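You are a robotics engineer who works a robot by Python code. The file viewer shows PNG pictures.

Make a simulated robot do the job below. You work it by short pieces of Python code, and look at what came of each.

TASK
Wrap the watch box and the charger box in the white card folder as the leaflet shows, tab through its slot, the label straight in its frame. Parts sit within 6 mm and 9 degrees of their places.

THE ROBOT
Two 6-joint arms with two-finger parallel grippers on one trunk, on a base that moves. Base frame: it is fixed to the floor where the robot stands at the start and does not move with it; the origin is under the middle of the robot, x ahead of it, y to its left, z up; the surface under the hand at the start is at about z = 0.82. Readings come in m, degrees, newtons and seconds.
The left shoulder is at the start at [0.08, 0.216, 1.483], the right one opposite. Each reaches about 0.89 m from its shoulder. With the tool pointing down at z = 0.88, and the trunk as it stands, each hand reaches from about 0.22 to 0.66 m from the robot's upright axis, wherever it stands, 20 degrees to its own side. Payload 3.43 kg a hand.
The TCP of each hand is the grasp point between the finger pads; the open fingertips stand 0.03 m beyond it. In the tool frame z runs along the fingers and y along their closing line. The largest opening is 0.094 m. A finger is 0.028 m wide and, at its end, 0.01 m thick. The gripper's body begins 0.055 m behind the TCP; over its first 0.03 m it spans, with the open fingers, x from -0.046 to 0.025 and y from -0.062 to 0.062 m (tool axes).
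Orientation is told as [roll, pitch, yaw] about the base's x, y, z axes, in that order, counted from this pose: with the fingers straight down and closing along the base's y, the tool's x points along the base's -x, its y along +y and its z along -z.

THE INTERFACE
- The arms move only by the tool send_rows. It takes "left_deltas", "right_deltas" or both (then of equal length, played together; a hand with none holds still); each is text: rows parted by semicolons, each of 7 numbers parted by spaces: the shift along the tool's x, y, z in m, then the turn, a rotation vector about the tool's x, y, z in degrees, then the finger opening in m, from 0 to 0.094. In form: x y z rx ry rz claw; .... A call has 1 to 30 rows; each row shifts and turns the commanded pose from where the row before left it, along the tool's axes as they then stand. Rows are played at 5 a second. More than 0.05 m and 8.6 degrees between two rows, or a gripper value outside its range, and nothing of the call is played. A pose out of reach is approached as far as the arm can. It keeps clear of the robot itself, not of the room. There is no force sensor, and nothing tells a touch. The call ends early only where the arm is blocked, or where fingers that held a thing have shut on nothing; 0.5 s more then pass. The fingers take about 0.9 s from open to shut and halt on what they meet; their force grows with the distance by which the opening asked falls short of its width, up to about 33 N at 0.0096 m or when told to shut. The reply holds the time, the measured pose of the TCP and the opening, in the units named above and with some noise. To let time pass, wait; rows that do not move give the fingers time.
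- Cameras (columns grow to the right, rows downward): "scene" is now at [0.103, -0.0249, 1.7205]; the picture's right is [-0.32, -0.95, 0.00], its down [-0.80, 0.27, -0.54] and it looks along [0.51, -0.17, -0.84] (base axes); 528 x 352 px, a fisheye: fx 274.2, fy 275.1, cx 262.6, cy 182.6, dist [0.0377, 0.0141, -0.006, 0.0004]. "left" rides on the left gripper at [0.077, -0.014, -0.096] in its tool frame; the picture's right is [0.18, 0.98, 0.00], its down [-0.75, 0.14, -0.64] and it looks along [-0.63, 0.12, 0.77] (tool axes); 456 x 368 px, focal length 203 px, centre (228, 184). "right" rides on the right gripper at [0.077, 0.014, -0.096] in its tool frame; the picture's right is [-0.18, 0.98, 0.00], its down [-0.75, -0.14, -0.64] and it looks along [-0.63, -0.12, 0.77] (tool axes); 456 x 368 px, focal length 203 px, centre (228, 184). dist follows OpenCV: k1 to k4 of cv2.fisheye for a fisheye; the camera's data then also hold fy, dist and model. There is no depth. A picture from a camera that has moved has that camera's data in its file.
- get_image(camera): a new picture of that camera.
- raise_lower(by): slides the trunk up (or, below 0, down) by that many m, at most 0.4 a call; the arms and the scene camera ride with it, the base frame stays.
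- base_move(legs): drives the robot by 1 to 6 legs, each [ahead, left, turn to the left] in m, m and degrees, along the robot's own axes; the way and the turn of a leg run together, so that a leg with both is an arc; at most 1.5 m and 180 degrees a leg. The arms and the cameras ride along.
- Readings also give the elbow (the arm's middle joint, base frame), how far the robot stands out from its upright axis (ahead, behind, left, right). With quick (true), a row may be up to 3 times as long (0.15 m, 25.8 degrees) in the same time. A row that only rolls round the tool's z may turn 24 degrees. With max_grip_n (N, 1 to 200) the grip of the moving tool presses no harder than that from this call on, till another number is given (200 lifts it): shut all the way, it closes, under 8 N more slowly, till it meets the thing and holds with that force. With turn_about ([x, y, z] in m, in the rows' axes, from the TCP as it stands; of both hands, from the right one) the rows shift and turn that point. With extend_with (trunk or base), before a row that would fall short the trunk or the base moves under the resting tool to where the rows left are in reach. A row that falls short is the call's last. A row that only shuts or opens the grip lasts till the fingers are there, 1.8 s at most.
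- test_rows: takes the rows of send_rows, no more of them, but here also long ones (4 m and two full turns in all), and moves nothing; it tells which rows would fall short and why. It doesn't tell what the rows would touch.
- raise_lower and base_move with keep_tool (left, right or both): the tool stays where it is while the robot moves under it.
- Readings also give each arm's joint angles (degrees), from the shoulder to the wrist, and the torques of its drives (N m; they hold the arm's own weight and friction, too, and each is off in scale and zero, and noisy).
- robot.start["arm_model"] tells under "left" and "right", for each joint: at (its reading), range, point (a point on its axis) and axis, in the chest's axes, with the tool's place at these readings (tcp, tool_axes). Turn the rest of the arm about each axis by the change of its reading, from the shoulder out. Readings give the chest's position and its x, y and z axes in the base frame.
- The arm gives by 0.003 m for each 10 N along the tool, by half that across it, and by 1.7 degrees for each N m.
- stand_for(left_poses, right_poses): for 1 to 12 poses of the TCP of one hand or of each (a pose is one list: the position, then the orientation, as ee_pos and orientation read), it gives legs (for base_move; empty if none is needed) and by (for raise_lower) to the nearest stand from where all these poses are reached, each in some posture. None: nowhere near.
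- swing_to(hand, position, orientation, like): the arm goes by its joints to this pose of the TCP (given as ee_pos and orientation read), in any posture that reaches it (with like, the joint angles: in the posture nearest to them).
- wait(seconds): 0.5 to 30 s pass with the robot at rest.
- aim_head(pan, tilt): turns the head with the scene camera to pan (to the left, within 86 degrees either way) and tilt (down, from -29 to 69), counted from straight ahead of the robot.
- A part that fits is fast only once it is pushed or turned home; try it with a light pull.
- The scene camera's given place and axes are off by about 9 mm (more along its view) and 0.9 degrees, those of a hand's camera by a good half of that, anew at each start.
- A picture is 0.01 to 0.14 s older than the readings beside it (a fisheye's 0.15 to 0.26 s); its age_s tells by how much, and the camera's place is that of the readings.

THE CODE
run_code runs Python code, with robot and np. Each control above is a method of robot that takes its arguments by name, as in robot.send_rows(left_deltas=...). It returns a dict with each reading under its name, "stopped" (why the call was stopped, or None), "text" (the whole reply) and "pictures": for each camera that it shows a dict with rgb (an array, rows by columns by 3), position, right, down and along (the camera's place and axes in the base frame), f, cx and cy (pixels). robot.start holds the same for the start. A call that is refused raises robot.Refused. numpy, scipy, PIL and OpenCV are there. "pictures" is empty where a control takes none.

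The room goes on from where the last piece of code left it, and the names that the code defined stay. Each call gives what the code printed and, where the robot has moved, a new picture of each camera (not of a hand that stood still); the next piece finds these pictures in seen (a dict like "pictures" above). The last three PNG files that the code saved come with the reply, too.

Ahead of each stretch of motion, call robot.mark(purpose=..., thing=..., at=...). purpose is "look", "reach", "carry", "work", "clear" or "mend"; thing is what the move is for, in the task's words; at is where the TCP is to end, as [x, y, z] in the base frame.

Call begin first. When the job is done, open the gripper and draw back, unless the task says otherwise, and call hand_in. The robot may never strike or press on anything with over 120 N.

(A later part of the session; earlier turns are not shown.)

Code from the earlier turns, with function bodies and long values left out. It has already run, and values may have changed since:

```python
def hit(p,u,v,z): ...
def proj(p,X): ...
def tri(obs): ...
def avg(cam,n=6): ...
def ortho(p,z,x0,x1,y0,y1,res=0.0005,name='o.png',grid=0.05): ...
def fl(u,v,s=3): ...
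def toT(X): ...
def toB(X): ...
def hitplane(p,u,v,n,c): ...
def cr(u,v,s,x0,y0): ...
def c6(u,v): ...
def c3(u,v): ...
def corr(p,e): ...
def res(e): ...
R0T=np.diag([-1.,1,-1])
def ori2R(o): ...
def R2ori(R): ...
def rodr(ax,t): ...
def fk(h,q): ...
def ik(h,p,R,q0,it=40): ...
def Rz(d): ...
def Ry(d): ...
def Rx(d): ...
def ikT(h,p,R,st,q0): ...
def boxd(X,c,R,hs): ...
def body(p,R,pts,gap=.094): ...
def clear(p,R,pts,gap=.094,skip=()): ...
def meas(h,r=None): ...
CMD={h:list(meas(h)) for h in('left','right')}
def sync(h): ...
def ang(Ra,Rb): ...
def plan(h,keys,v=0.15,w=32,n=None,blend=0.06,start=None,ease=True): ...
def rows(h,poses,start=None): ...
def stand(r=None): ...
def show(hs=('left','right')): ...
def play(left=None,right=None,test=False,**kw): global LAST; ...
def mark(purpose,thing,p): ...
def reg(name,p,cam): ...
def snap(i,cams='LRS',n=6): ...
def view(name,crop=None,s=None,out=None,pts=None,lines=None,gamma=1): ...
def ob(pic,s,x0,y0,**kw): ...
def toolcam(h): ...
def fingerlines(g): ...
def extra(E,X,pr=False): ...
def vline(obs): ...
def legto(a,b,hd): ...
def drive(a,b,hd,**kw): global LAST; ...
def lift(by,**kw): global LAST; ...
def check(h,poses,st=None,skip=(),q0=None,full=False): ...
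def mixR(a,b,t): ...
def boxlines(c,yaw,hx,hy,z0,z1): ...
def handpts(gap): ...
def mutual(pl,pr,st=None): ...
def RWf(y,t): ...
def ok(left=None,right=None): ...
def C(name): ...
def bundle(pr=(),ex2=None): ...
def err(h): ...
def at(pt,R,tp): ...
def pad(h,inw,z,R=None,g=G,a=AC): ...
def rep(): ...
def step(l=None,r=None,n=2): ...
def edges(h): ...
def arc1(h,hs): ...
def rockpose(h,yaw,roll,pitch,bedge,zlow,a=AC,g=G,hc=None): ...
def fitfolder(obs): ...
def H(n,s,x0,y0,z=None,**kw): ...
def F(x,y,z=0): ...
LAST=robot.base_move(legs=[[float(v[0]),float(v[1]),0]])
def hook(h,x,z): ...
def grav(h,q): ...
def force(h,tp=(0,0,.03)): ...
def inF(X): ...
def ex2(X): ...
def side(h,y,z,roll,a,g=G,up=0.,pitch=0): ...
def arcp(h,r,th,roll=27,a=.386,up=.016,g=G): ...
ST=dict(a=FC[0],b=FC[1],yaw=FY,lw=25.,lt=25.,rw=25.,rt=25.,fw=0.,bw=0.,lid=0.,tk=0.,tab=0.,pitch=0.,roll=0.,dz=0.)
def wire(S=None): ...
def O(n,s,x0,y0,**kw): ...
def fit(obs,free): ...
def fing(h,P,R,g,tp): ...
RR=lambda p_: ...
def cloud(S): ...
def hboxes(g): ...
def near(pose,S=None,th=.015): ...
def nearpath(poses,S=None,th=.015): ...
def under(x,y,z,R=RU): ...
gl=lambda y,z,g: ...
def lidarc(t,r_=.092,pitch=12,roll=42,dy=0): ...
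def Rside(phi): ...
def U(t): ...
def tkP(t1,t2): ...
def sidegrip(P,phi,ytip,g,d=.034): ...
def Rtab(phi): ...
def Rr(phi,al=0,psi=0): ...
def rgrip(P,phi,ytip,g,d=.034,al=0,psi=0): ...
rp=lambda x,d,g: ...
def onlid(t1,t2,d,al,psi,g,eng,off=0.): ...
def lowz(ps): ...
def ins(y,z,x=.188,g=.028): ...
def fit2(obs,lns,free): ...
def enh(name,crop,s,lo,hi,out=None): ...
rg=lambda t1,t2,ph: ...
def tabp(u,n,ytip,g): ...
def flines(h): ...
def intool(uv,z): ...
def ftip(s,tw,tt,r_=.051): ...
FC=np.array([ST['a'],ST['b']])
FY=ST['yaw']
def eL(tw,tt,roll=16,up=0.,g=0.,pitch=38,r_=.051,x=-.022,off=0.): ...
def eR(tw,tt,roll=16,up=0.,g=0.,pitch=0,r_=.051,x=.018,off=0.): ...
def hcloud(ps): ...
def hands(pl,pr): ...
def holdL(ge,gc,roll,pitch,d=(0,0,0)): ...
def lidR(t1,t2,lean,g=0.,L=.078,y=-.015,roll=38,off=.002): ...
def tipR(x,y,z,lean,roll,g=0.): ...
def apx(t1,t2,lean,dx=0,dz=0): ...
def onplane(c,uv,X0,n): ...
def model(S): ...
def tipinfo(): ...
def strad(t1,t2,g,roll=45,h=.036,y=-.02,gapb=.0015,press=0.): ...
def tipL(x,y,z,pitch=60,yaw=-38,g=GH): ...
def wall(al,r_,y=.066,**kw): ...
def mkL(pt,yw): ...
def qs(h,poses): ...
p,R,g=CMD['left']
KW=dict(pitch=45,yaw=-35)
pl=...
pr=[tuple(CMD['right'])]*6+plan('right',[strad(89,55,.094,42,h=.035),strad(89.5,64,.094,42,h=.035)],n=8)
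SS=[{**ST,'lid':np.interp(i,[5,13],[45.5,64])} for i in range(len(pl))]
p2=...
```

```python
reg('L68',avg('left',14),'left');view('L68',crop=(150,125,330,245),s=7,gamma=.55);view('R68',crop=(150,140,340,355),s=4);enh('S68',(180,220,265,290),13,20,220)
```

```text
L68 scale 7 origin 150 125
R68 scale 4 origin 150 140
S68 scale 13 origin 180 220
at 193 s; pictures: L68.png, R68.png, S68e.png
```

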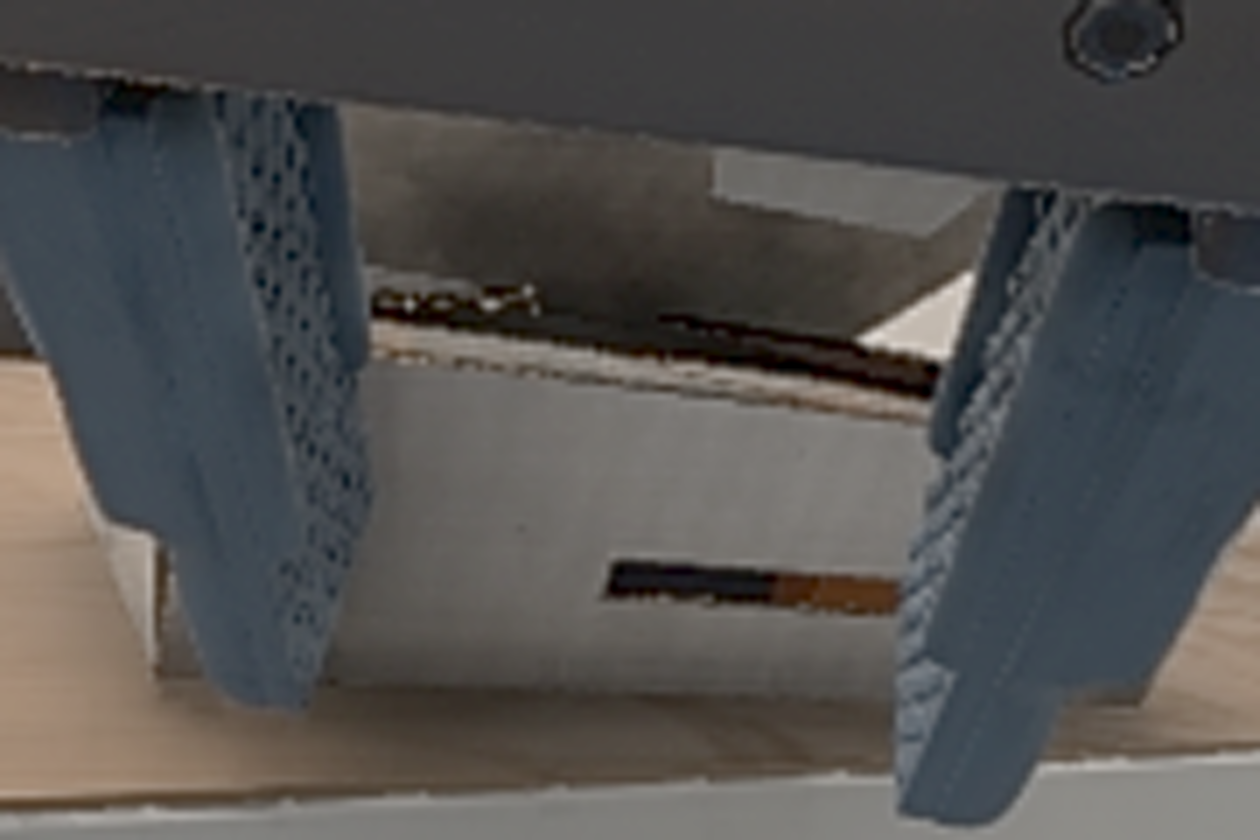

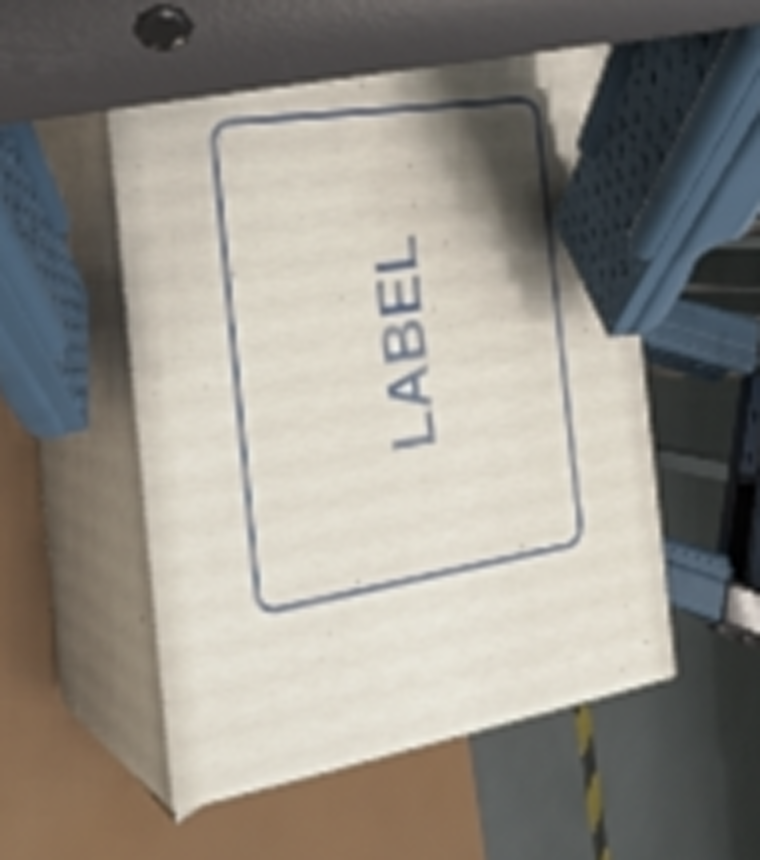

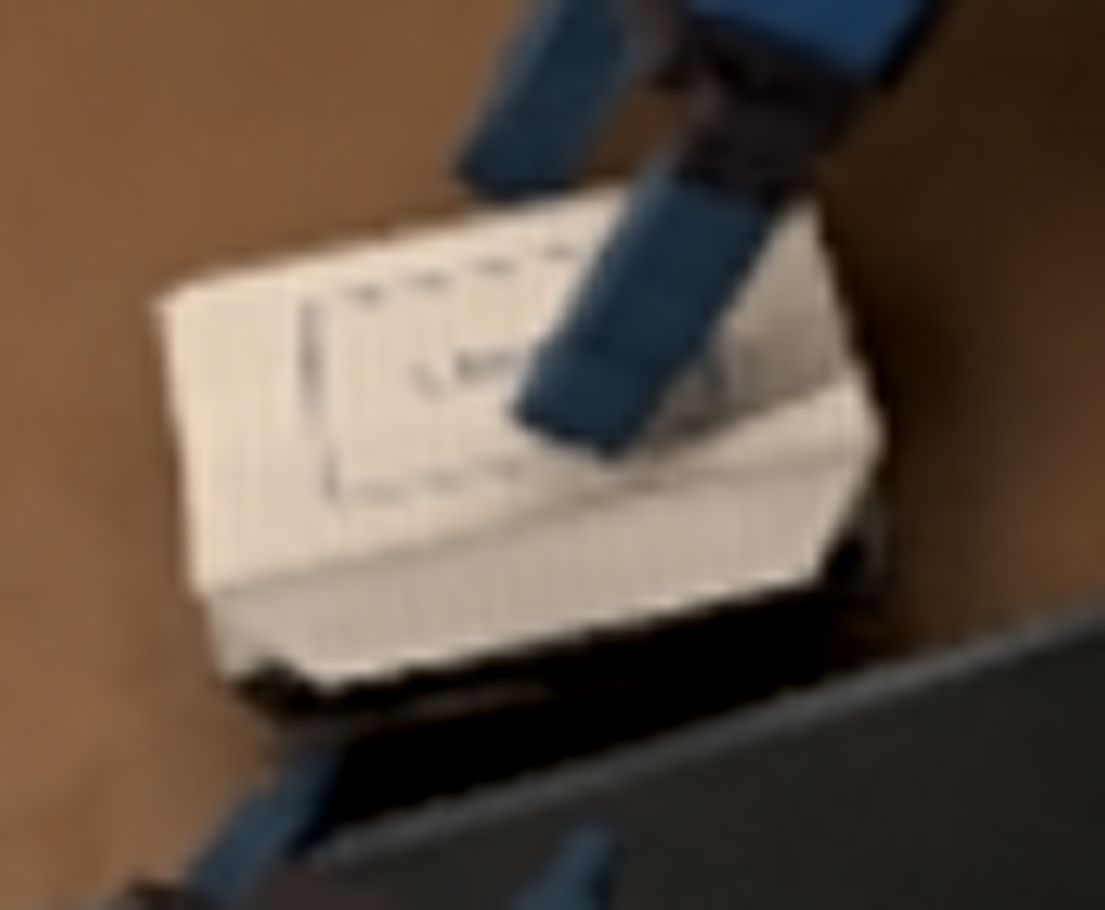

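```python
obs=O('R68',4,150,140,bwL=(172,808),lidL=(677,677),bBL=(60,690),mBL=(259,614),mFL=(583,540),mBR=(214,124),mFR=(537,98))+O('S68',13,180,220,lidL=(193,592),lidR=(885,445),tkL=(325,692),tkR=(820,570))+O('L68',7,150,125,bFL=(160,679),bFR=(1140,706),sl1=(611,560),sl4=(603,598),tabL=(711,196),tabR=(930,237))
lns=O('L68',7,150,125,fL_fR=(375,354),fL_fR_2=(925,424))
fit2(obs,lns,'a b yaw bw lid tk tab fw');tipinfo()
fit2(obs,lns,'a b yaw bw lid tk tab fw pitch roll dz')
view('L68',crop=(150,125,330,245),s=7,gamma=.55,lines=wire()+flines('left'))
print(near(meas('left')))
```

```text
{'a': 0.4745, 'b': -0.4819, 'yaw': -4.0, 'bw': 90.8, 'lid': 61.1, 'tk': 72.8, 'tab': 77.1, 'fw': 70.3}
{'R68bwL': 1.8, 'R68lidL': 0.3, 'R68bBL': 1.4, 'R68mBL': 0.8, 'R68mFL': 1.4, 'R68mBR': 1.1, 'R68mFR': 0.8, 'S68lidL': 0.8, 'S68lidR': 0.4, 'S68tkL': 0.3, 'S68tkR': 0.7, 'L68bFL': 2.8, 'L68bFR': 0.8, 'L68sl1': 0.2, 'L68sl4': 1.0, 'L68tabL': 0.4, 'L68tabR': 0.4} [-0.8  1. ]
[-0.013 -0.054  0.029] L 0.0938 y -0.0155 n -0.0014 [-0.0317 -0.0213  0.0929]
[-0.013 -0.047  0.029] L 0.0868 y -0.0156 n -0.0007 [-0.0259 -0.0213  0.089 ]
[-0.013  0.047  0.029] L -0.0068 y -0.0162 n 0.0085 [ 0.0523 -0.022   0.0367]
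{'a': 0.4741, 'b': -0.4816, 'yaw': -4.4, 'bw': 90.1, 'lid': 62.7, 'tk': 71.7, 'tab': 79.0, 'fw': 65.8, 'pitch': 0.2, 'roll': 0.5, 'dz': 0.001}
{'R68bwL': 0.7, 'R68lidL': 0.3, 'R68bBL': 2.1, 'R68mBL': 0.5, 'R68mFL': 1.2, 'R68mBR': 1.5, 'R68mFR': 0.9, 'S68lidL': 0.7, 'S68lidR': 0.2, 'S68tkL': 0.4, 'S68tkR': 0.8, 'L68bFL': 1.6, 'L68bFR': 0.8, 'L68sl1': 0.5, 'L68sl4': 0.7, 'L68tabL': 0.2, 'L68tabR': 0.2} [-0.7  0.4]
L68 scale 7 origin 150 125
{'tip+/lw': 15, 'tip+/fw': -1, 'fin+/fw': 1}
at 193 s; pictures: L68.png
```

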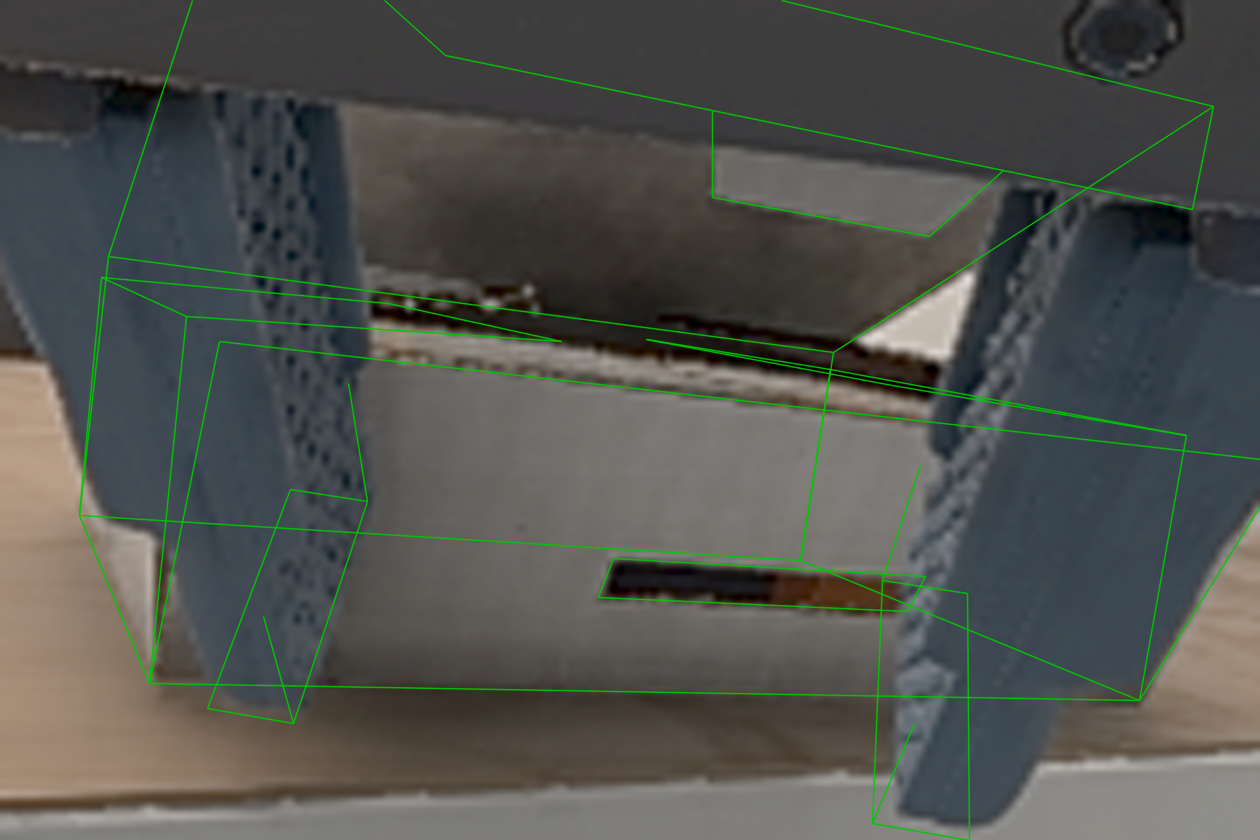

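```python
ST.update(pitch=0.,roll=0.,dz=0.,a=.4743,b=-.4818,yaw=-4.2,lw=84,lt=85,rw=90,rt=84)
FC0,FY0=FC.copy(),FY;cmdR=list(CMD['right'])
mark('mend','front wall of the white card folder',CMD['left'][0]+[-.08,0,0])
st=stand();drive(st[0]-.08,st[1],st[2],keep_tool='right');print(LAST['stopped'],(meas('right')[0]-cmdR[0]).round(4));rep()
ST['fw']=35;snap(69)
view('R69',s=2,gamma=.8,lines=wire());view('L69',crop=(140,120,350,280),s=6,gamma=.6,lines=wire());view('S69',crop=(170,150,310,280),s=7,gamma=.8,lines=wire())
```

```text
left T [ 0.2929 -0.4259  0.8611] [ -0.1 -45.3 -35.1] gap 0.0571 err mm [0. 0. 0.] deg 0.0 q [-33.4, -32.9, 0.0, 108.8, 2.2, -30.6, -3.0] tau [0.81, -1.32, 0.6, 7.06, 0.12, 0.96, -0.07]
right T [ 0.5003 -0.5101  0.9081] [ -42.3   33.6 -117.1] gap 0.094 err mm [0. 0. 0.] deg 0.0 q [-5.9, 33.8, 0.0, 39.7, 45.9, -98.8, 106.1] tau [-0.35, 16.93, -0.12, 5.74, 0.71, -0.32, -0.09]
stand [-0.017 -0.485 -0.13   1.443] t 195.3 stopped None
[0.658, 0.405, 0.38, 0.361]
None [-0.0027 -0.0008  0.0008]
left pad [ 0.3267 -0.4149  0.84  ] push [ 2.1 -0.9 -1.6]
right pad [ 0.449  -0.4897  0.916 ] push [-0.4 -0.  -0.6]
R69 scale 2 origin 0 0
L69 scale 6 origin 140 120
S69 scale 7 origin 170 150
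at 195 s; pictures: scene, left, R69.png, L69.png, S69.png
```

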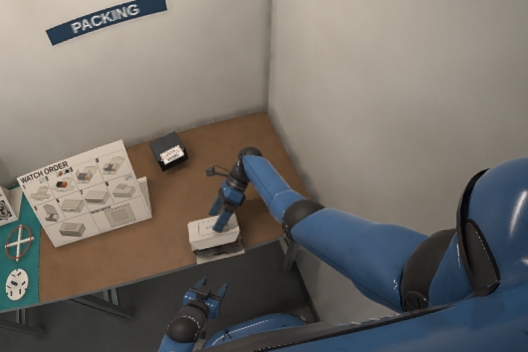

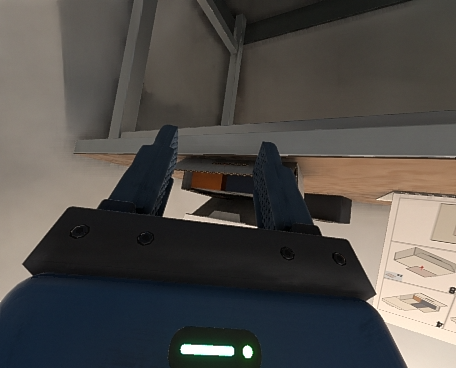

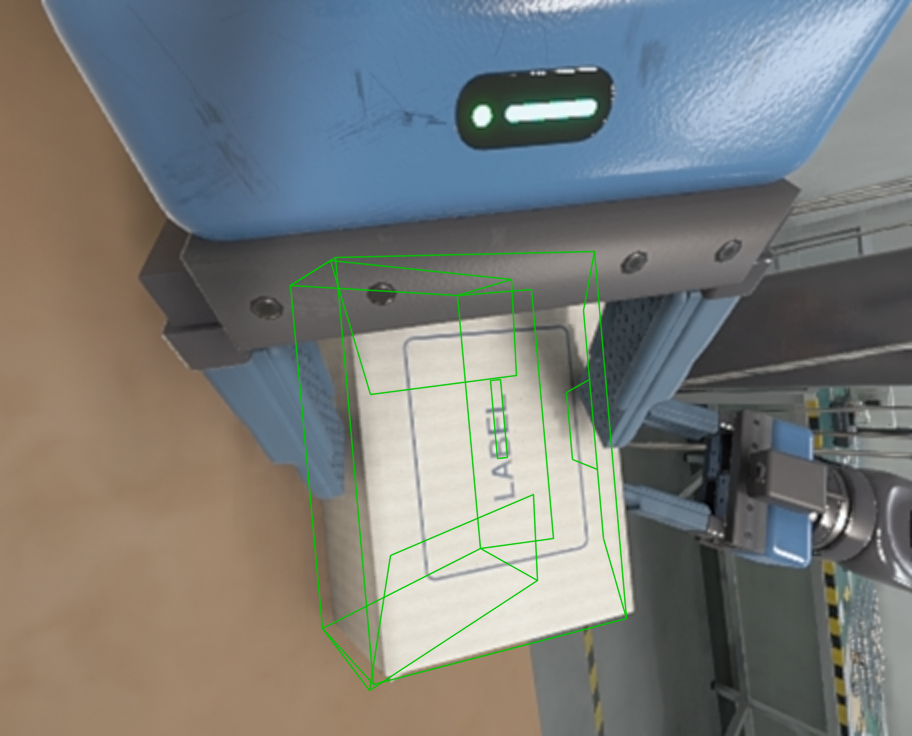

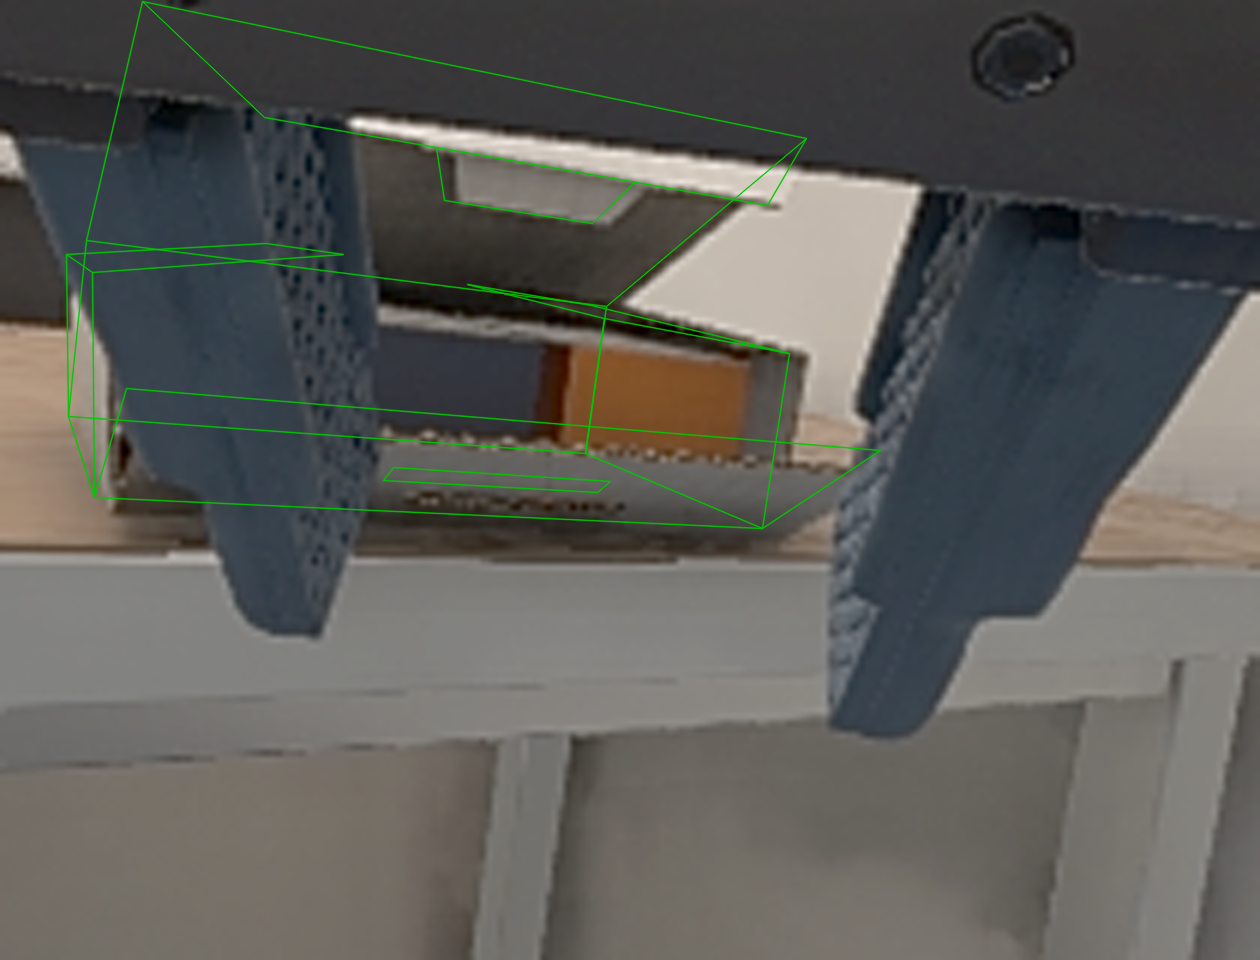

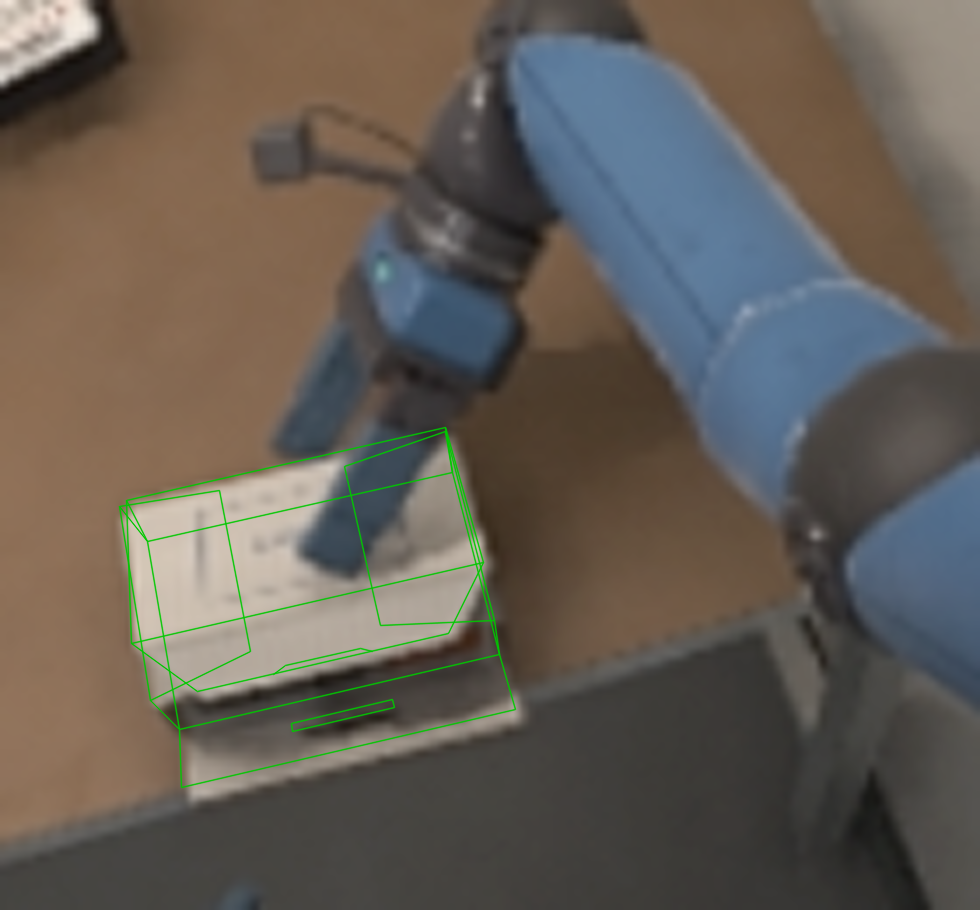

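```python
obs=O('R69',2,0,0,bwL=(385,677),lidL=(634,611),bBL=(332,618),mBL=(428,581),mFL=(588,546),mBR=(405,339),mFR=(567,325))+O('S69',7,170,150,fL=(188,803),fR=(528,720),tkL=(203,700),lidR=(493,570))+O('L69',6,140,120,bFL=(113,511),bFR=(782,538),tabL=(457,201),tabR=(611,226),tabL0=(453,153),tkR=(780,206),rwF=(806,356),bwR=(627,303))
lns=O('L69',6,140,120,fL_fR=(385,433),fL_fR_2=(835,470))
fit2(obs,lns,'a b yaw bw lid tk tab fw rw');FC=np.array([ST['a'],ST['b']]);FY=ST['yaw'];tipinfo()
for k,uv in dict(wFR=(542,345),cFL=(571,346),cFR=(750,368)).items(): print(k,inF(onplane(C('L69'),cr(*uv,6,140,120),F(-.04,0,0),Rz(FY)@[1,0,0])).round(4))
G2=.062
def frontL(x,z,pitch=68,y=-.004,g=G2,yaw=0):
    R=Rz(FY+yaw)@Ry(-pitch)@R0T;return (at(F(x,y,z),R,(-.013,0,.029)),R,g)
def wall(al,r_,**kw): return frontL(-.05-r_*np.cos(np.radians(al))-.002*np.sin(np.radians(al)),r_*np.sin(np.radians(al))-.002*np.cos(np.radians(al)),**kw)
pl=plan('left',[frontL(-.105,.014,60,.004,yaw=-9),frontL(-.088,.010,64)],v=.08,w=30)
p2=plan('left',[wall(30,.037,pitch=65),wall(50,.036,pitch=66),wall(70,.033,pitch=67),wall(89,.031)],v=.04,start=pl[-1],blend=.04)
Q=qs('left',pl+p2);print(Q.round()[::2]);check('left',pl+p2);nearpath(pl,None,.02);ok(pl+p2)
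```

```text
{'a': 0.4688, 'b': -0.4824, 'yaw': -3.9, 'bw': 89.7, 'lid': 62.4, 'tk': 75.4, 'tab': 71.0, 'fw': 30.1, 'rw': 89.9}
{'R69bwL': 2.0, 'R69lidL': 0.4, 'R69bBL': 1.2, 'R69mBL': 0.7, 'R69mFL': 0.5, 'R69mBR': 1.2, 'R69mFR': 0.4, 'S69fL': 0.3, 'S69fR': 1.1, 'S69tkL': 0.4, 'S69lidR': 0.7, 'L69bFL': 2.0, 'L69bFR': 1.0, 'L69tabL': 0.3, 'L69tabR': 0.7, 'L69tabL0': 1.2, 'L69tkR': 0.2, 'L69rwF': 0.1, 'L69bwR': 2.2} [-0.2  0.6]
[-0.013 -0.054  0.029] L 0.0909 y -0.0195 n -0.0026 [-0.0288 -0.0195  0.0923]
[-0.013 -0.047  0.029] L 0.0839 y -0.0192 n -0.0018 [-0.023  -0.0192  0.0884]
[-0.013  0.047  0.029] L -0.0094 y -0.0144 n 0.0084 [ 0.0547 -0.0144  0.0357]
wFR [-0.04   -0.0133  0.0385]
cFL [-0.04   -0.0205  0.039 ]
cFR [-0.04   -0.0696  0.0384]
[[-36. -32.   0. 108.  -4. -29.   5.]
 [-47. -29.   0. 101. -41. -28.  51.]
 [-56. -23.   0.  92. -65. -38.  84.]
 [-62. -16.   0.  83. -73. -50.  99.]
 [-62. -14.   0.  81. -75. -53. 101.]
 [-61. -14.   0.  82. -76. -52. 100.]
 [-58. -13.   0.  82. -78. -50. 100.]
 [-56. -12.   0.  80. -80. -48. 101.]]
left end q [-56. -12.   0.  80. -80. -48. 101.] margin 33.6 ikerr 0.0001 dq 24 {'table': 0.006}
near 8 {'tip+/fw': (9, 7), 'tip-/fw': (9, 7), 'fin+/fw': (14, 7), 'fin-/fw': (14, 7)}
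every row is in reach
at 195 s; pictures: scene
```

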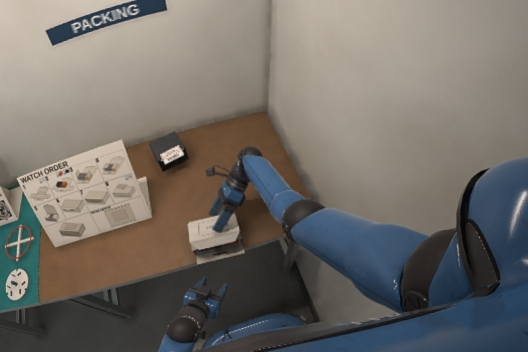

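```python
def sh(ps,dx=0,dy=0,dz=0): return (ps[0]+Rz(FY)@[dx,dy,dz],ps[1],ps[2])
pl=plan('left',[frontL(-.105,.014,60,.004,yaw=-9),frontL(-.088,.011,64)],n=11)
p2=plan('left',[wall(30,.037,pitch=65),sh(wall(50,.036,pitch=66),.002),sh(wall(70,.033,pitch=67),.004),sh(wall(89,.031),.004)],v=.04,start=pl[-1],blend=.04)
mark('work','front wall of the white card folder',p2[-1][0]);play(pl+p2);rep();ST.update(fw=86,a=.4722);snap(70,n=10)
view('R70',s=2,gamma=.8,lines=wire());view('L70',crop=(120,125,360,260),s=5,gamma=.55);view('S70',crop=(170,150,310,280),s=7,gamma=.8,lines=wire())
```

```text
left T [ 0.3874 -0.4816  0.8476] [  0.4 -67.9  -4.3] gap 0.0632 err mm [-1.  -0.6 -3.2] deg 0.2 q [-55.8, -12.1, 0.0, 79.9, -79.8, -48.0, 100.4] tau [0.65, 5.8, 0.55, 6.31, -0.92, -0.02, -0.08]
stand [-0.017 -0.485 -0.123  1.443] t 199.3 stopped None
left pad [ 0.4173 -0.4519  0.8364] push [ 2.6 -0.7 -0.7]
right pad [ 0.4506 -0.49    0.9172] push [-2.5  0.9 -0.7]
R70 scale 2 origin 0 0
L70 scale 5 origin 120 125
S70 scale 7 origin 170 150
at 199 s; pictures: scene, left, R70.png, L70.png, S70.png
```

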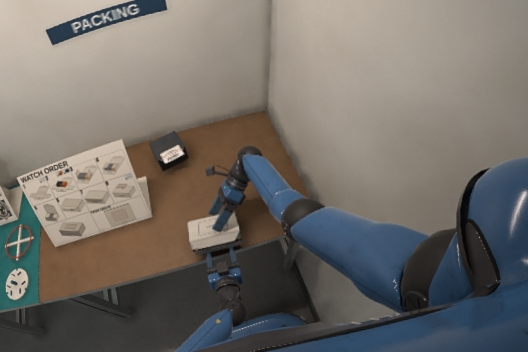

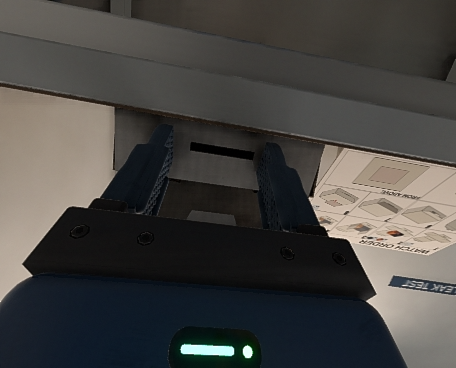

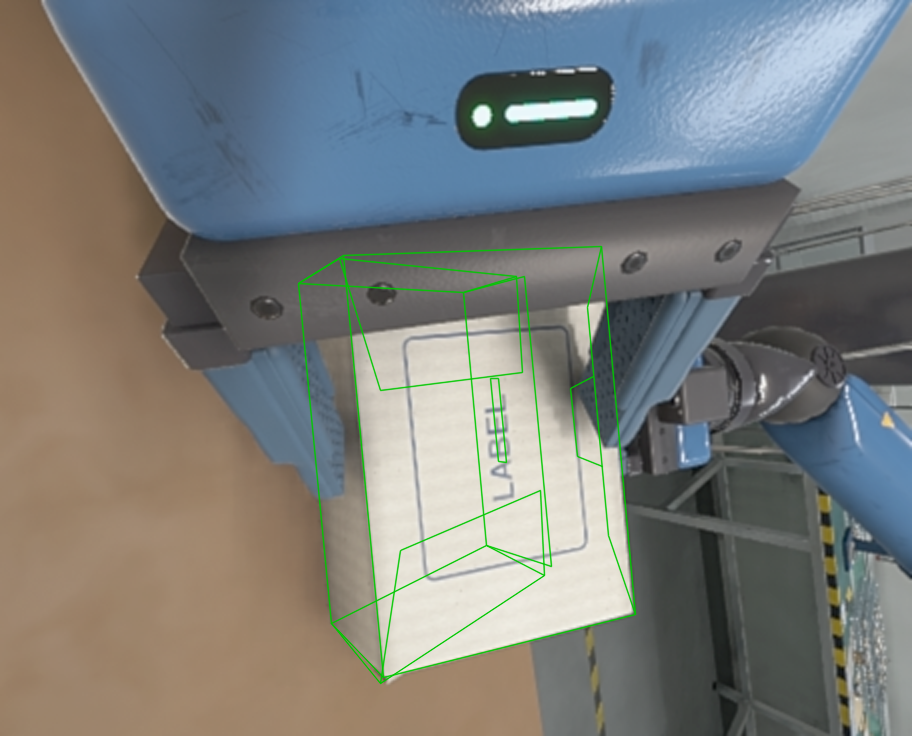

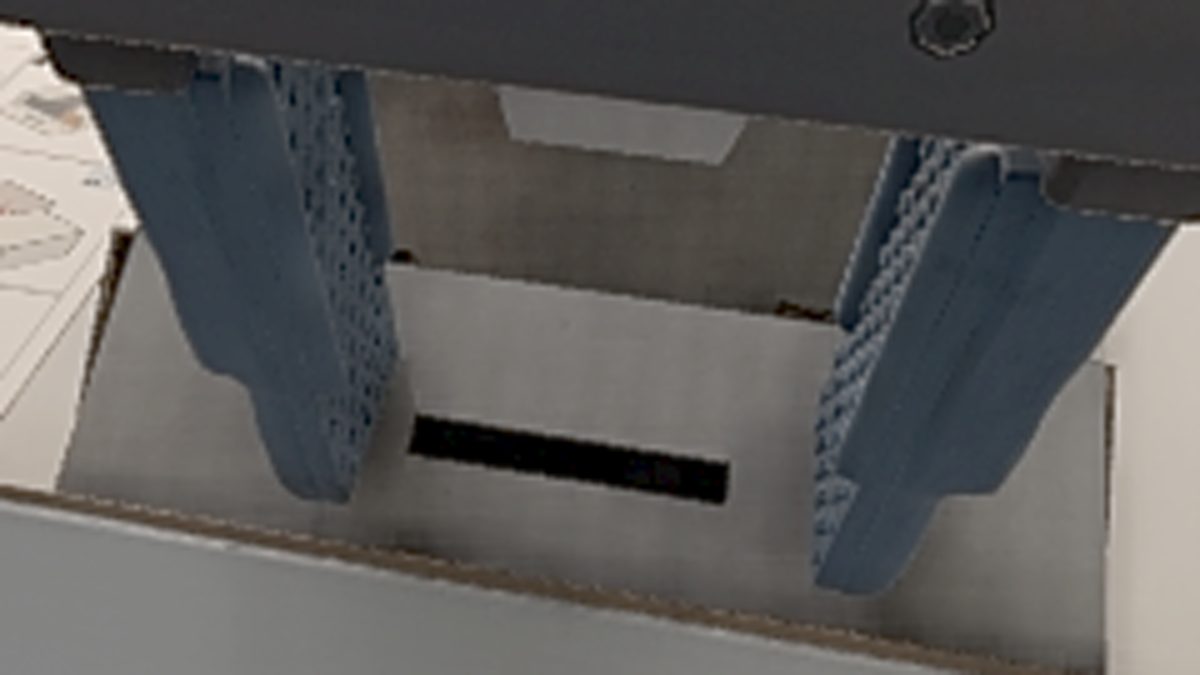

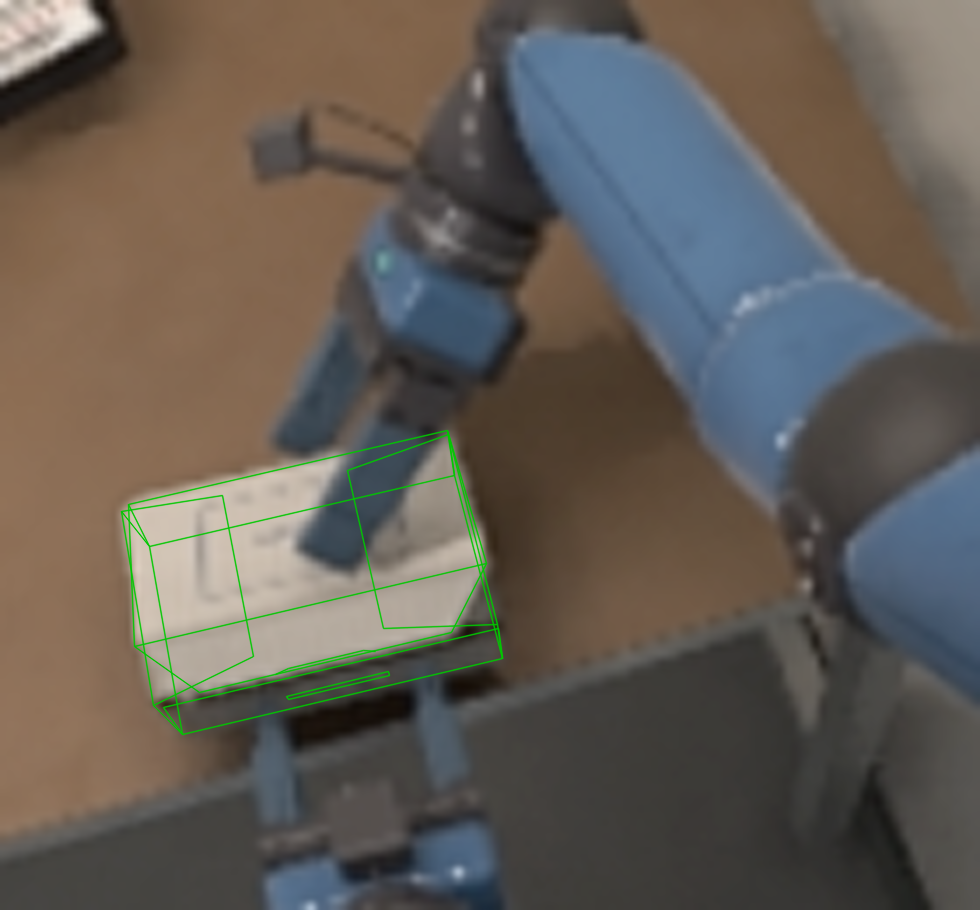

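```python
def strad0(*a,**k):
    global FC,FY
    s=(FC,FY);FC,FY=FC0,FY0;o=strad(*a,**k);FC,FY=s;return o
dR=CMD['right'][0]-strad0(89.5,64,.094,42,h=.035)[0];print(dR,CMD['right'][2])
def lidp(t2,g=.090):
    o=strad0(89.5,t2,g,42,h=.035);return (o[0]+dR,o[1],g)
pr=plan('right',[lidp(73,.092),lidp(82.5,.090)],n=8);pr=[(a,b,.094 if i<3 else .090) for i,(a,b,c) in enumerate(pr)]
check('right',pr);hands([CMD['left']],pr)
if ok(None,pr):
    mark('work','lid of the white card folder',pr[-1][0]);play(None,pr);rep();ST.update(lid=81,fw=88);snap(71,n=10)
    view('R71',s=2,gamma=.8,lines=wire());view('L71',crop=(120,125,360,260),s=5,gamma=.55);view('S71',crop=(175,195,265,275),s=11,gamma=.8)
```

```text
[-0.0027 -0.0008  0.0008] 0.094
right end q [ -7.  20.   0.  63.  44. -93. 102.] margin 16.5 ikerr 0.0001 dq 4 {'table': 0.031}
hands (35, 'tip-', 'tip-', 7) end (35, 'tip-', 'tip-', 7)
every row is in reach
right T [ 0.4888 -0.511   0.9009] [ -22.    40.  -104.5] gap 0.0901 err mm [ 0.7 -0.9  2.2] deg 0.2 q [-6.5, 20.4, 0.0, 63.6, 43.8, -93.6, 101.7] tau [-0.95, 14.7, 0.23, 5.56, 0.58, -0.37, -0.06]
stand [-0.017 -0.485 -0.125  1.443] t 201.3 stopped None
left pad [ 0.4174 -0.4522  0.8364] push [ 3.  -1.2 -0.9]
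right pad [ 0.4393 -0.4909  0.8925] push [-1.5 -0.2 -1. ]
R71 scale 2 origin 0 0
L71 scale 5 origin 120 125
S71 scale 11 origin 175 195
at 201 s; pictures: scene, right, R71.png, L71.png, S71.png
```

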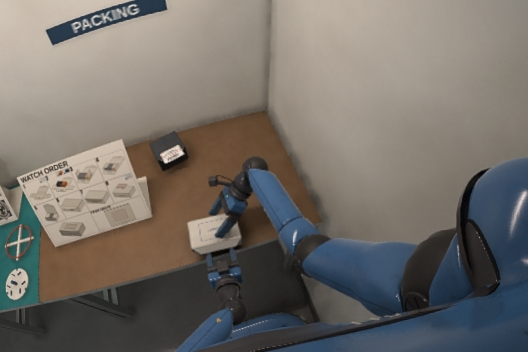

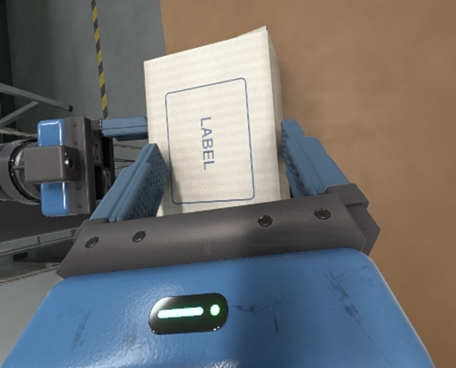

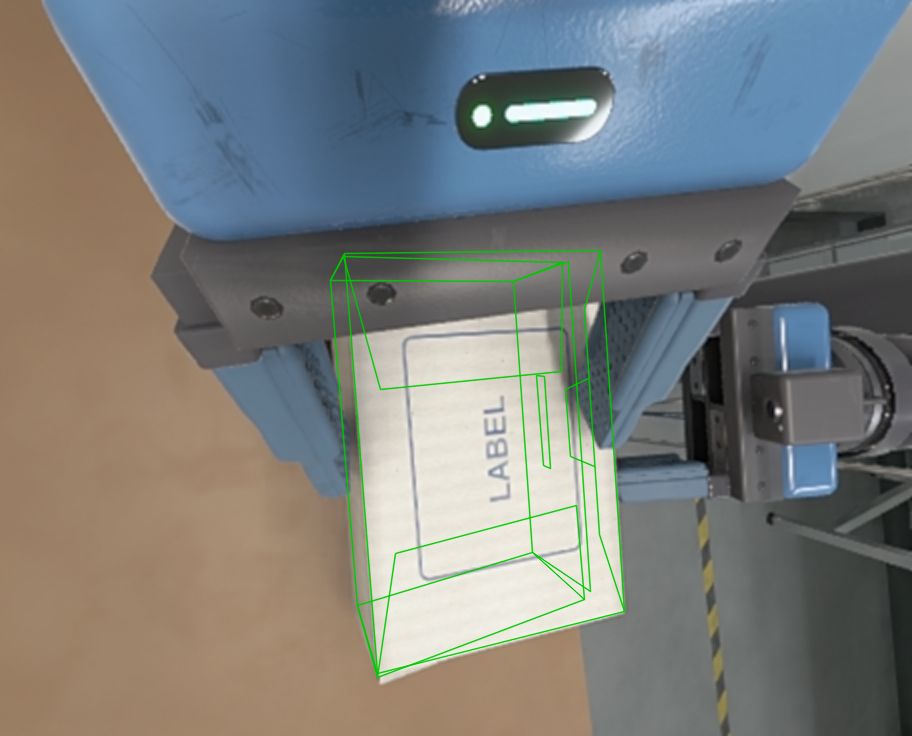

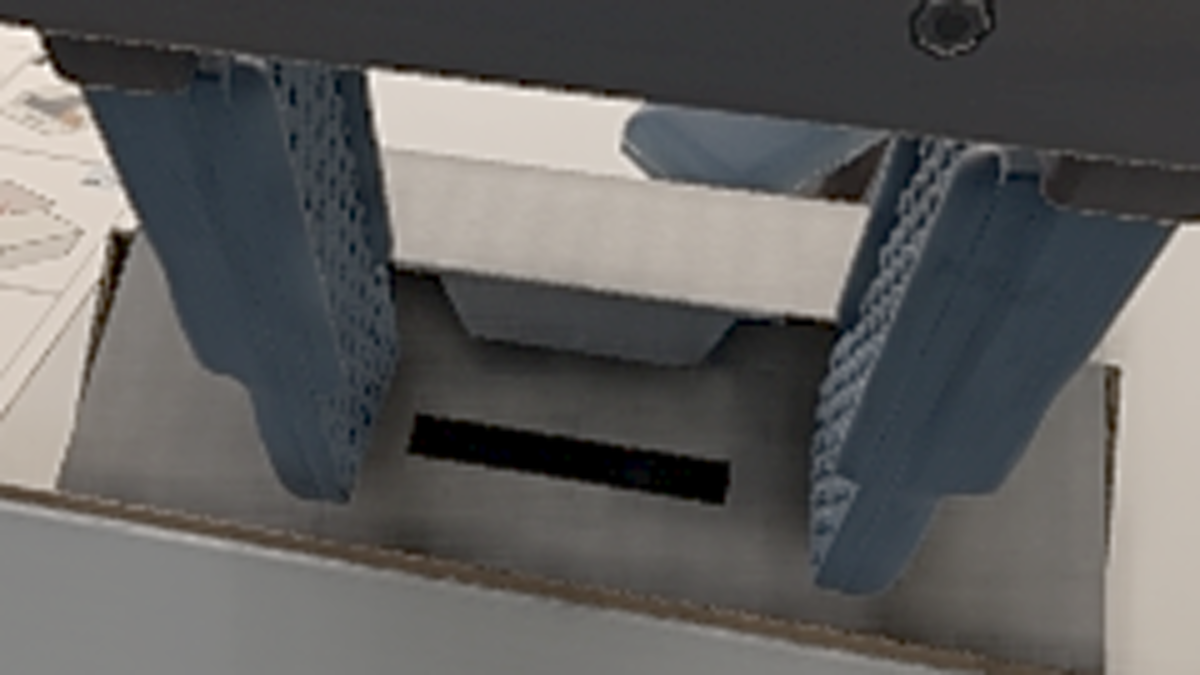

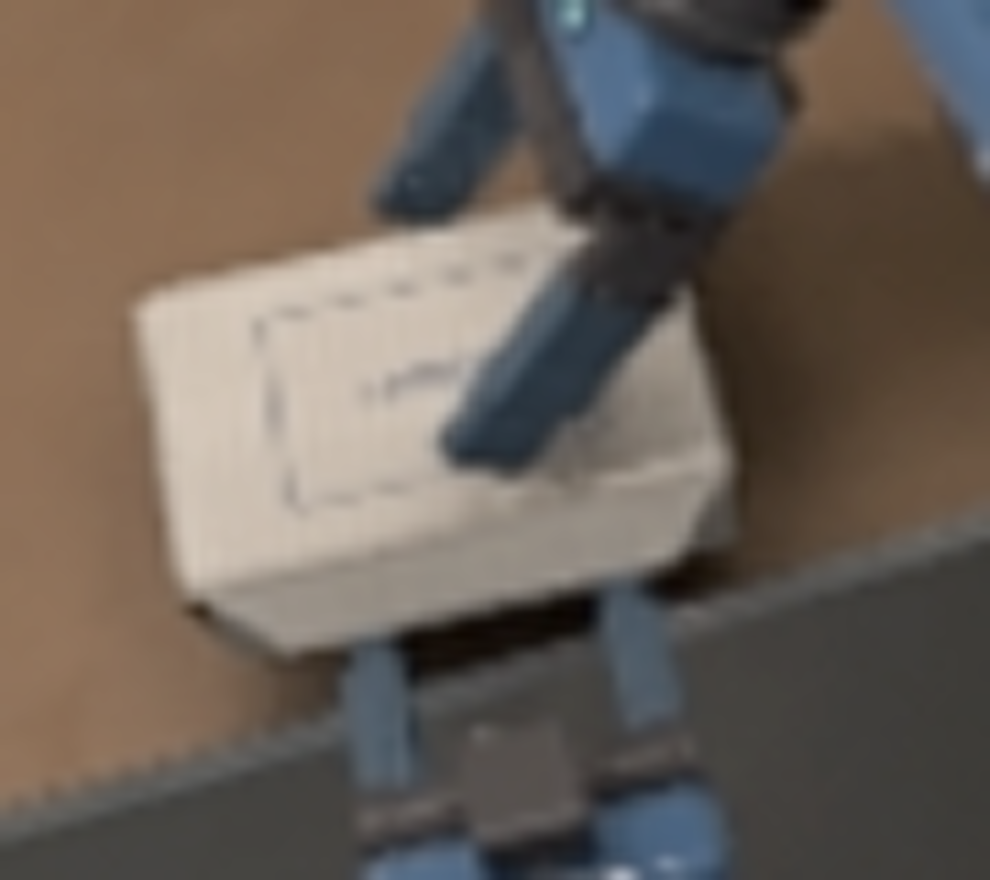

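```python
obs=O('L71',5,120,125,tabL0=(441,276),tabR0=(740,318),tabL=(468,337),tabR=(703,368),sl1=(416,413),sl2=(730,462),sl3=(725,505),sl4=(408,453),fR=(1106,366))+O('S71',11,175,195,lidL=(180,592),lidR=(735,465),tkL=(288,655),tkR=(690,560))+O('R71',2,0,0,lidL=(624,613),mBL=(421,581),mFL=(581,549),mBR=(404,338),mFR=(569,327))
lns=O('L71',5,120,125,lidL_lidR=(388,150),lidL_lidR_2=(865,208))
fit2(obs,lns,'a b yaw bw lid tk tab fw');FC=np.array([ST['a'],ST['b']]);FY=ST['yaw'];tipinfo()
P=model(ST);print({k:inF(P[k]).round(4) for k in('lidL','tabL0','tabL','sl1','sl4','fL')})
p,R,g=meas('left');print([inF(p+R@[x_,s*g/2,.03]).round(4) for x_ in(-.014,.014) for s in(1,-1)])
view('L71',crop=(120,125,360,260),s=5,gamma=.55,lines=wire())
c=C('L71');print(inF(c['position']) if 'position' in c else c.keys())
```

```text
{'a': 0.4844, 'b': -0.4829, 'yaw': -3.2, 'bw': 105.4, 'lid': 64.9, 'tk': 77.0, 'tab': 83.2, 'fw': 72.1}
{'L71tabL0': 1.9, 'L71tabR0': 0.3, 'L71tabL': 0.4, 'L71tabR': 2.5, 'L71sl1': 0.4, 'L71sl2': 1.4, 'L71sl3': 1.6, 'L71sl4': 0.9, 'L71fR': 1.4, 'S71lidL': 1.3, 'S71lidR': 0.9, 'S71tkL': 0.5, 'S71tkR': 2.1, 'R71lidL': 2.6, 'R71mBL': 1.0, 'R71mFL': 1.8, 'R71mBR': 1.9, 'R71mFR': 3.2} [2.4 1.5]
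[-0.013 -0.052  0.029] L 0.0926 y -0.0213 n -0.0046 [-0.0531 -0.0213  0.0659]
[-0.013 -0.045  0.029] L 0.0856 y -0.0209 n -0.0037 [-0.0464 -0.0209  0.0639]
[-0.013  0.045  0.029] L -0.0037 y -0.016 n 0.0073 [ 0.0398 -0.016   0.038 ]
{'lidL': array([-0.0666,  0.078 ,  0.0636]), 'tabL0': array([-0.0774,  0.0222,  0.0377]), 'tabL': array([-0.0674,  0.017 ,  0.0321]), 'sl1': array([-0.0567,  0.0243,  0.0209]), 'sl4': array([-0.0548,  0.0243,  0.0149]), 'fL': array([-0.0642,  0.078 ,  0.0441])}
[array([-0.0634,  0.0268,  0.0284]), array([-0.0642, -0.0363,  0.0282]), array([-0.074 ,  0.027 ,  0.0024]), array([-0.0747, -0.0362,  0.0023])]
L71 scale 5 origin 120 125
[-0.2153 -0.0098 -0.0073]
at 201 s; pictures: L71.png
```

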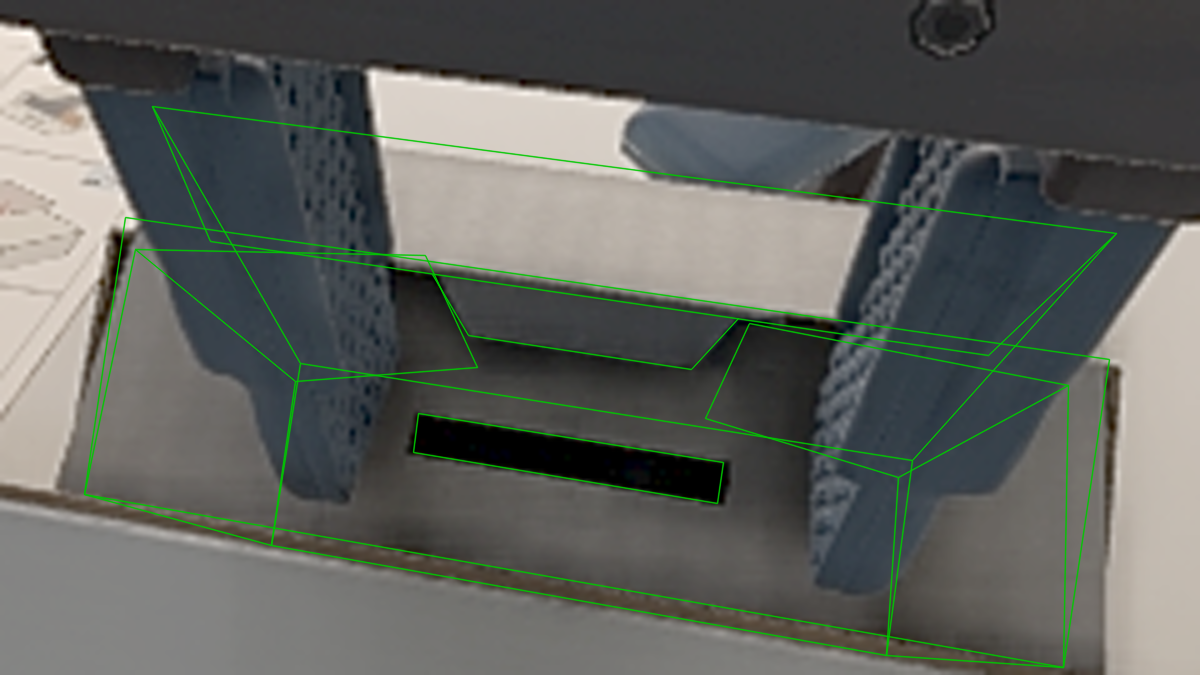

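```python
ST.update(a=.4722,b=-.4824,yaw=-3.9,bw=90,lid=81,tk=70,tab=88,fw=89)
obs=O('S71',11,175,195,lidL=(180,592),lidR=(735,465),tkL=(288,655),tkR=(690,560))+O('R71',2,0,0,lidL=(624,613),mBL=(421,581),mFL=(581,549),mBR=(404,338),mFR=(569,327))
fit2(obs,[],'a b yaw lid tk');FC=np.array([ST['a'],ST['b']]);FY=ST['yaw']
p,R,g=meas('left');print([inF(p+R@[-.014,s*g/2,.03]).round(4) for s in(1,-1)])
def atx(n,s,x0,y0,x,**kw): print(x,{k:inF(onplane(C(n),cr(*uv,s,x0,y0),F(x,0,0),Rz(FY)@[1,0,0]))[1:].round(4).tolist() for k,uv in kw.items()})
atx('L71',5,120,125,-.0515,sl1=(416,413),sl2=(730,462),sl3=(725,505),sl4=(408,453),fR=(1106,366),fL=(137,231))
atx('L71',5,120,125,-.056,c1=(388,150),c2=(865,208))
for x in(-.064,-.068,-.072): atx('L71',5,120,125,x,tabL0=(441,276),tabR0=(740,318))
for x in(-.054,-.058,-.062): atx('L71',5,120,125,x,tabL=(468,337),tabR=(703,368))
```

```text
{'a': 0.4718, 'b': -0.4821, 'yaw': -4.2, 'lid': 80.3, 'tk': 70.0}
{'S71lidL': 0.6, 'S71lidR': 1.2, 'S71tkL': 0.4, 'S71tkR': 2.2, 'R71lidL': 0.7, 'R71mBL': 0.2, 'R71mFL': 0.2, 'R71mBR': 0.9, 'R71mFR': 1.0} []
[array([-0.0512,  0.0259,  0.0284]), array([-0.0509, -0.0373,  0.0282])]
-0.0515 {'sl1': [0.0221, 0.0196], 'sl2': [-0.0256, 0.0197], 'sl3': [-0.0256, 0.0134], 'sl4': [0.0221, 0.0134], 'fR': [-0.0781, 0.0425], 'fL': [0.0749, 0.0424]}
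-0.056 {'c1': [0.0348, 0.0606], 'c2': [-0.041, 0.0609]}
-0.064 {'tabL0': [0.0198, 0.0379], 'tabR0': [-0.0236, 0.0379]}
-0.068 {'tabL0': [0.0189, 0.0366], 'tabR0': [-0.0233, 0.0366]}
-0.072 {'tabL0': [0.0179, 0.0353], 'tabR0': [-0.023, 0.0353]}
-0.054 {'tabL': [0.0161, 0.032], 'tabR': [-0.0198, 0.0326]}
-0.058 {'tabL': [0.0153, 0.031], 'tabR': [-0.0197, 0.0315]}
-0.062 {'tabL': [0.0145, 0.0299], 'tabR': [-0.0195, 0.0305]}
at 201 s; pictures: none, as the robot has not moved
```

```python
c0=tuple(CMD['left'])
pl=[sh(c0,dx,0,dz) for dx,dz in((-.002,-.001),(-.005,-.002),(-.009,-.004),(-.013,-.006),(-.018,-.006),(-.024,-.005),(-.029,-.002),(-.030,.001))]
pr=[lidp(t) for t in(83,84.2,86,87.8,89.2,89.9,90,90)]
mark('work','lid of the white card folder',pr[-1][0]);play(pl,pr);rep();ST.update(lid=88,fw=80);snap(72,n=10)
view('R72',s=2,gamma=.8,lines=wire());view('L72',crop=(120,125,360,260),s=5,gamma=.5);view('S72',crop=(175,195,265,275),s=11,gamma=.8)
```

```text
left T [ 0.3574 -0.4806  0.85  ] [  0.4 -67.8  -4.3] gap 0.0632 err mm [-1.1 -1.8 -1.8] deg 0.3 q [-61.8, -14.5, 0.0, 82.3, -78.4, -53.4, 101.9] tau [1.07, 4.18, 0.87, 6.38, -0.69, -0.15, -0.16]
right T [ 0.4846 -0.511   0.8962] [-13.1  41.4 -98.6] gap 0.09 err mm [ 1.6 -0.9  2.2] deg 0.4 q [-6.8, 16.2, 0.0, 69.9, 42.9, -89.8, 98.8] tau [-0.46, 12.38, 0.12, 5.87, 0.49, 0.25, -0.11]
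stand [-0.017 -0.485 -0.123  1.443] t 203.4 stopped None
left pad [ 0.3873 -0.451   0.8387] push [ 2.8 -0.2 -1.2]
right pad [ 0.4364 -0.491   0.8819] push [ 0.4  0.7 -2.7]
R72 scale 2 origin 0 0
L72 scale 5 origin 120 125
S72 scale 11 origin 175 195
at 203 s; pictures: scene, right, left, R72.png, L72.png, S72.png
```

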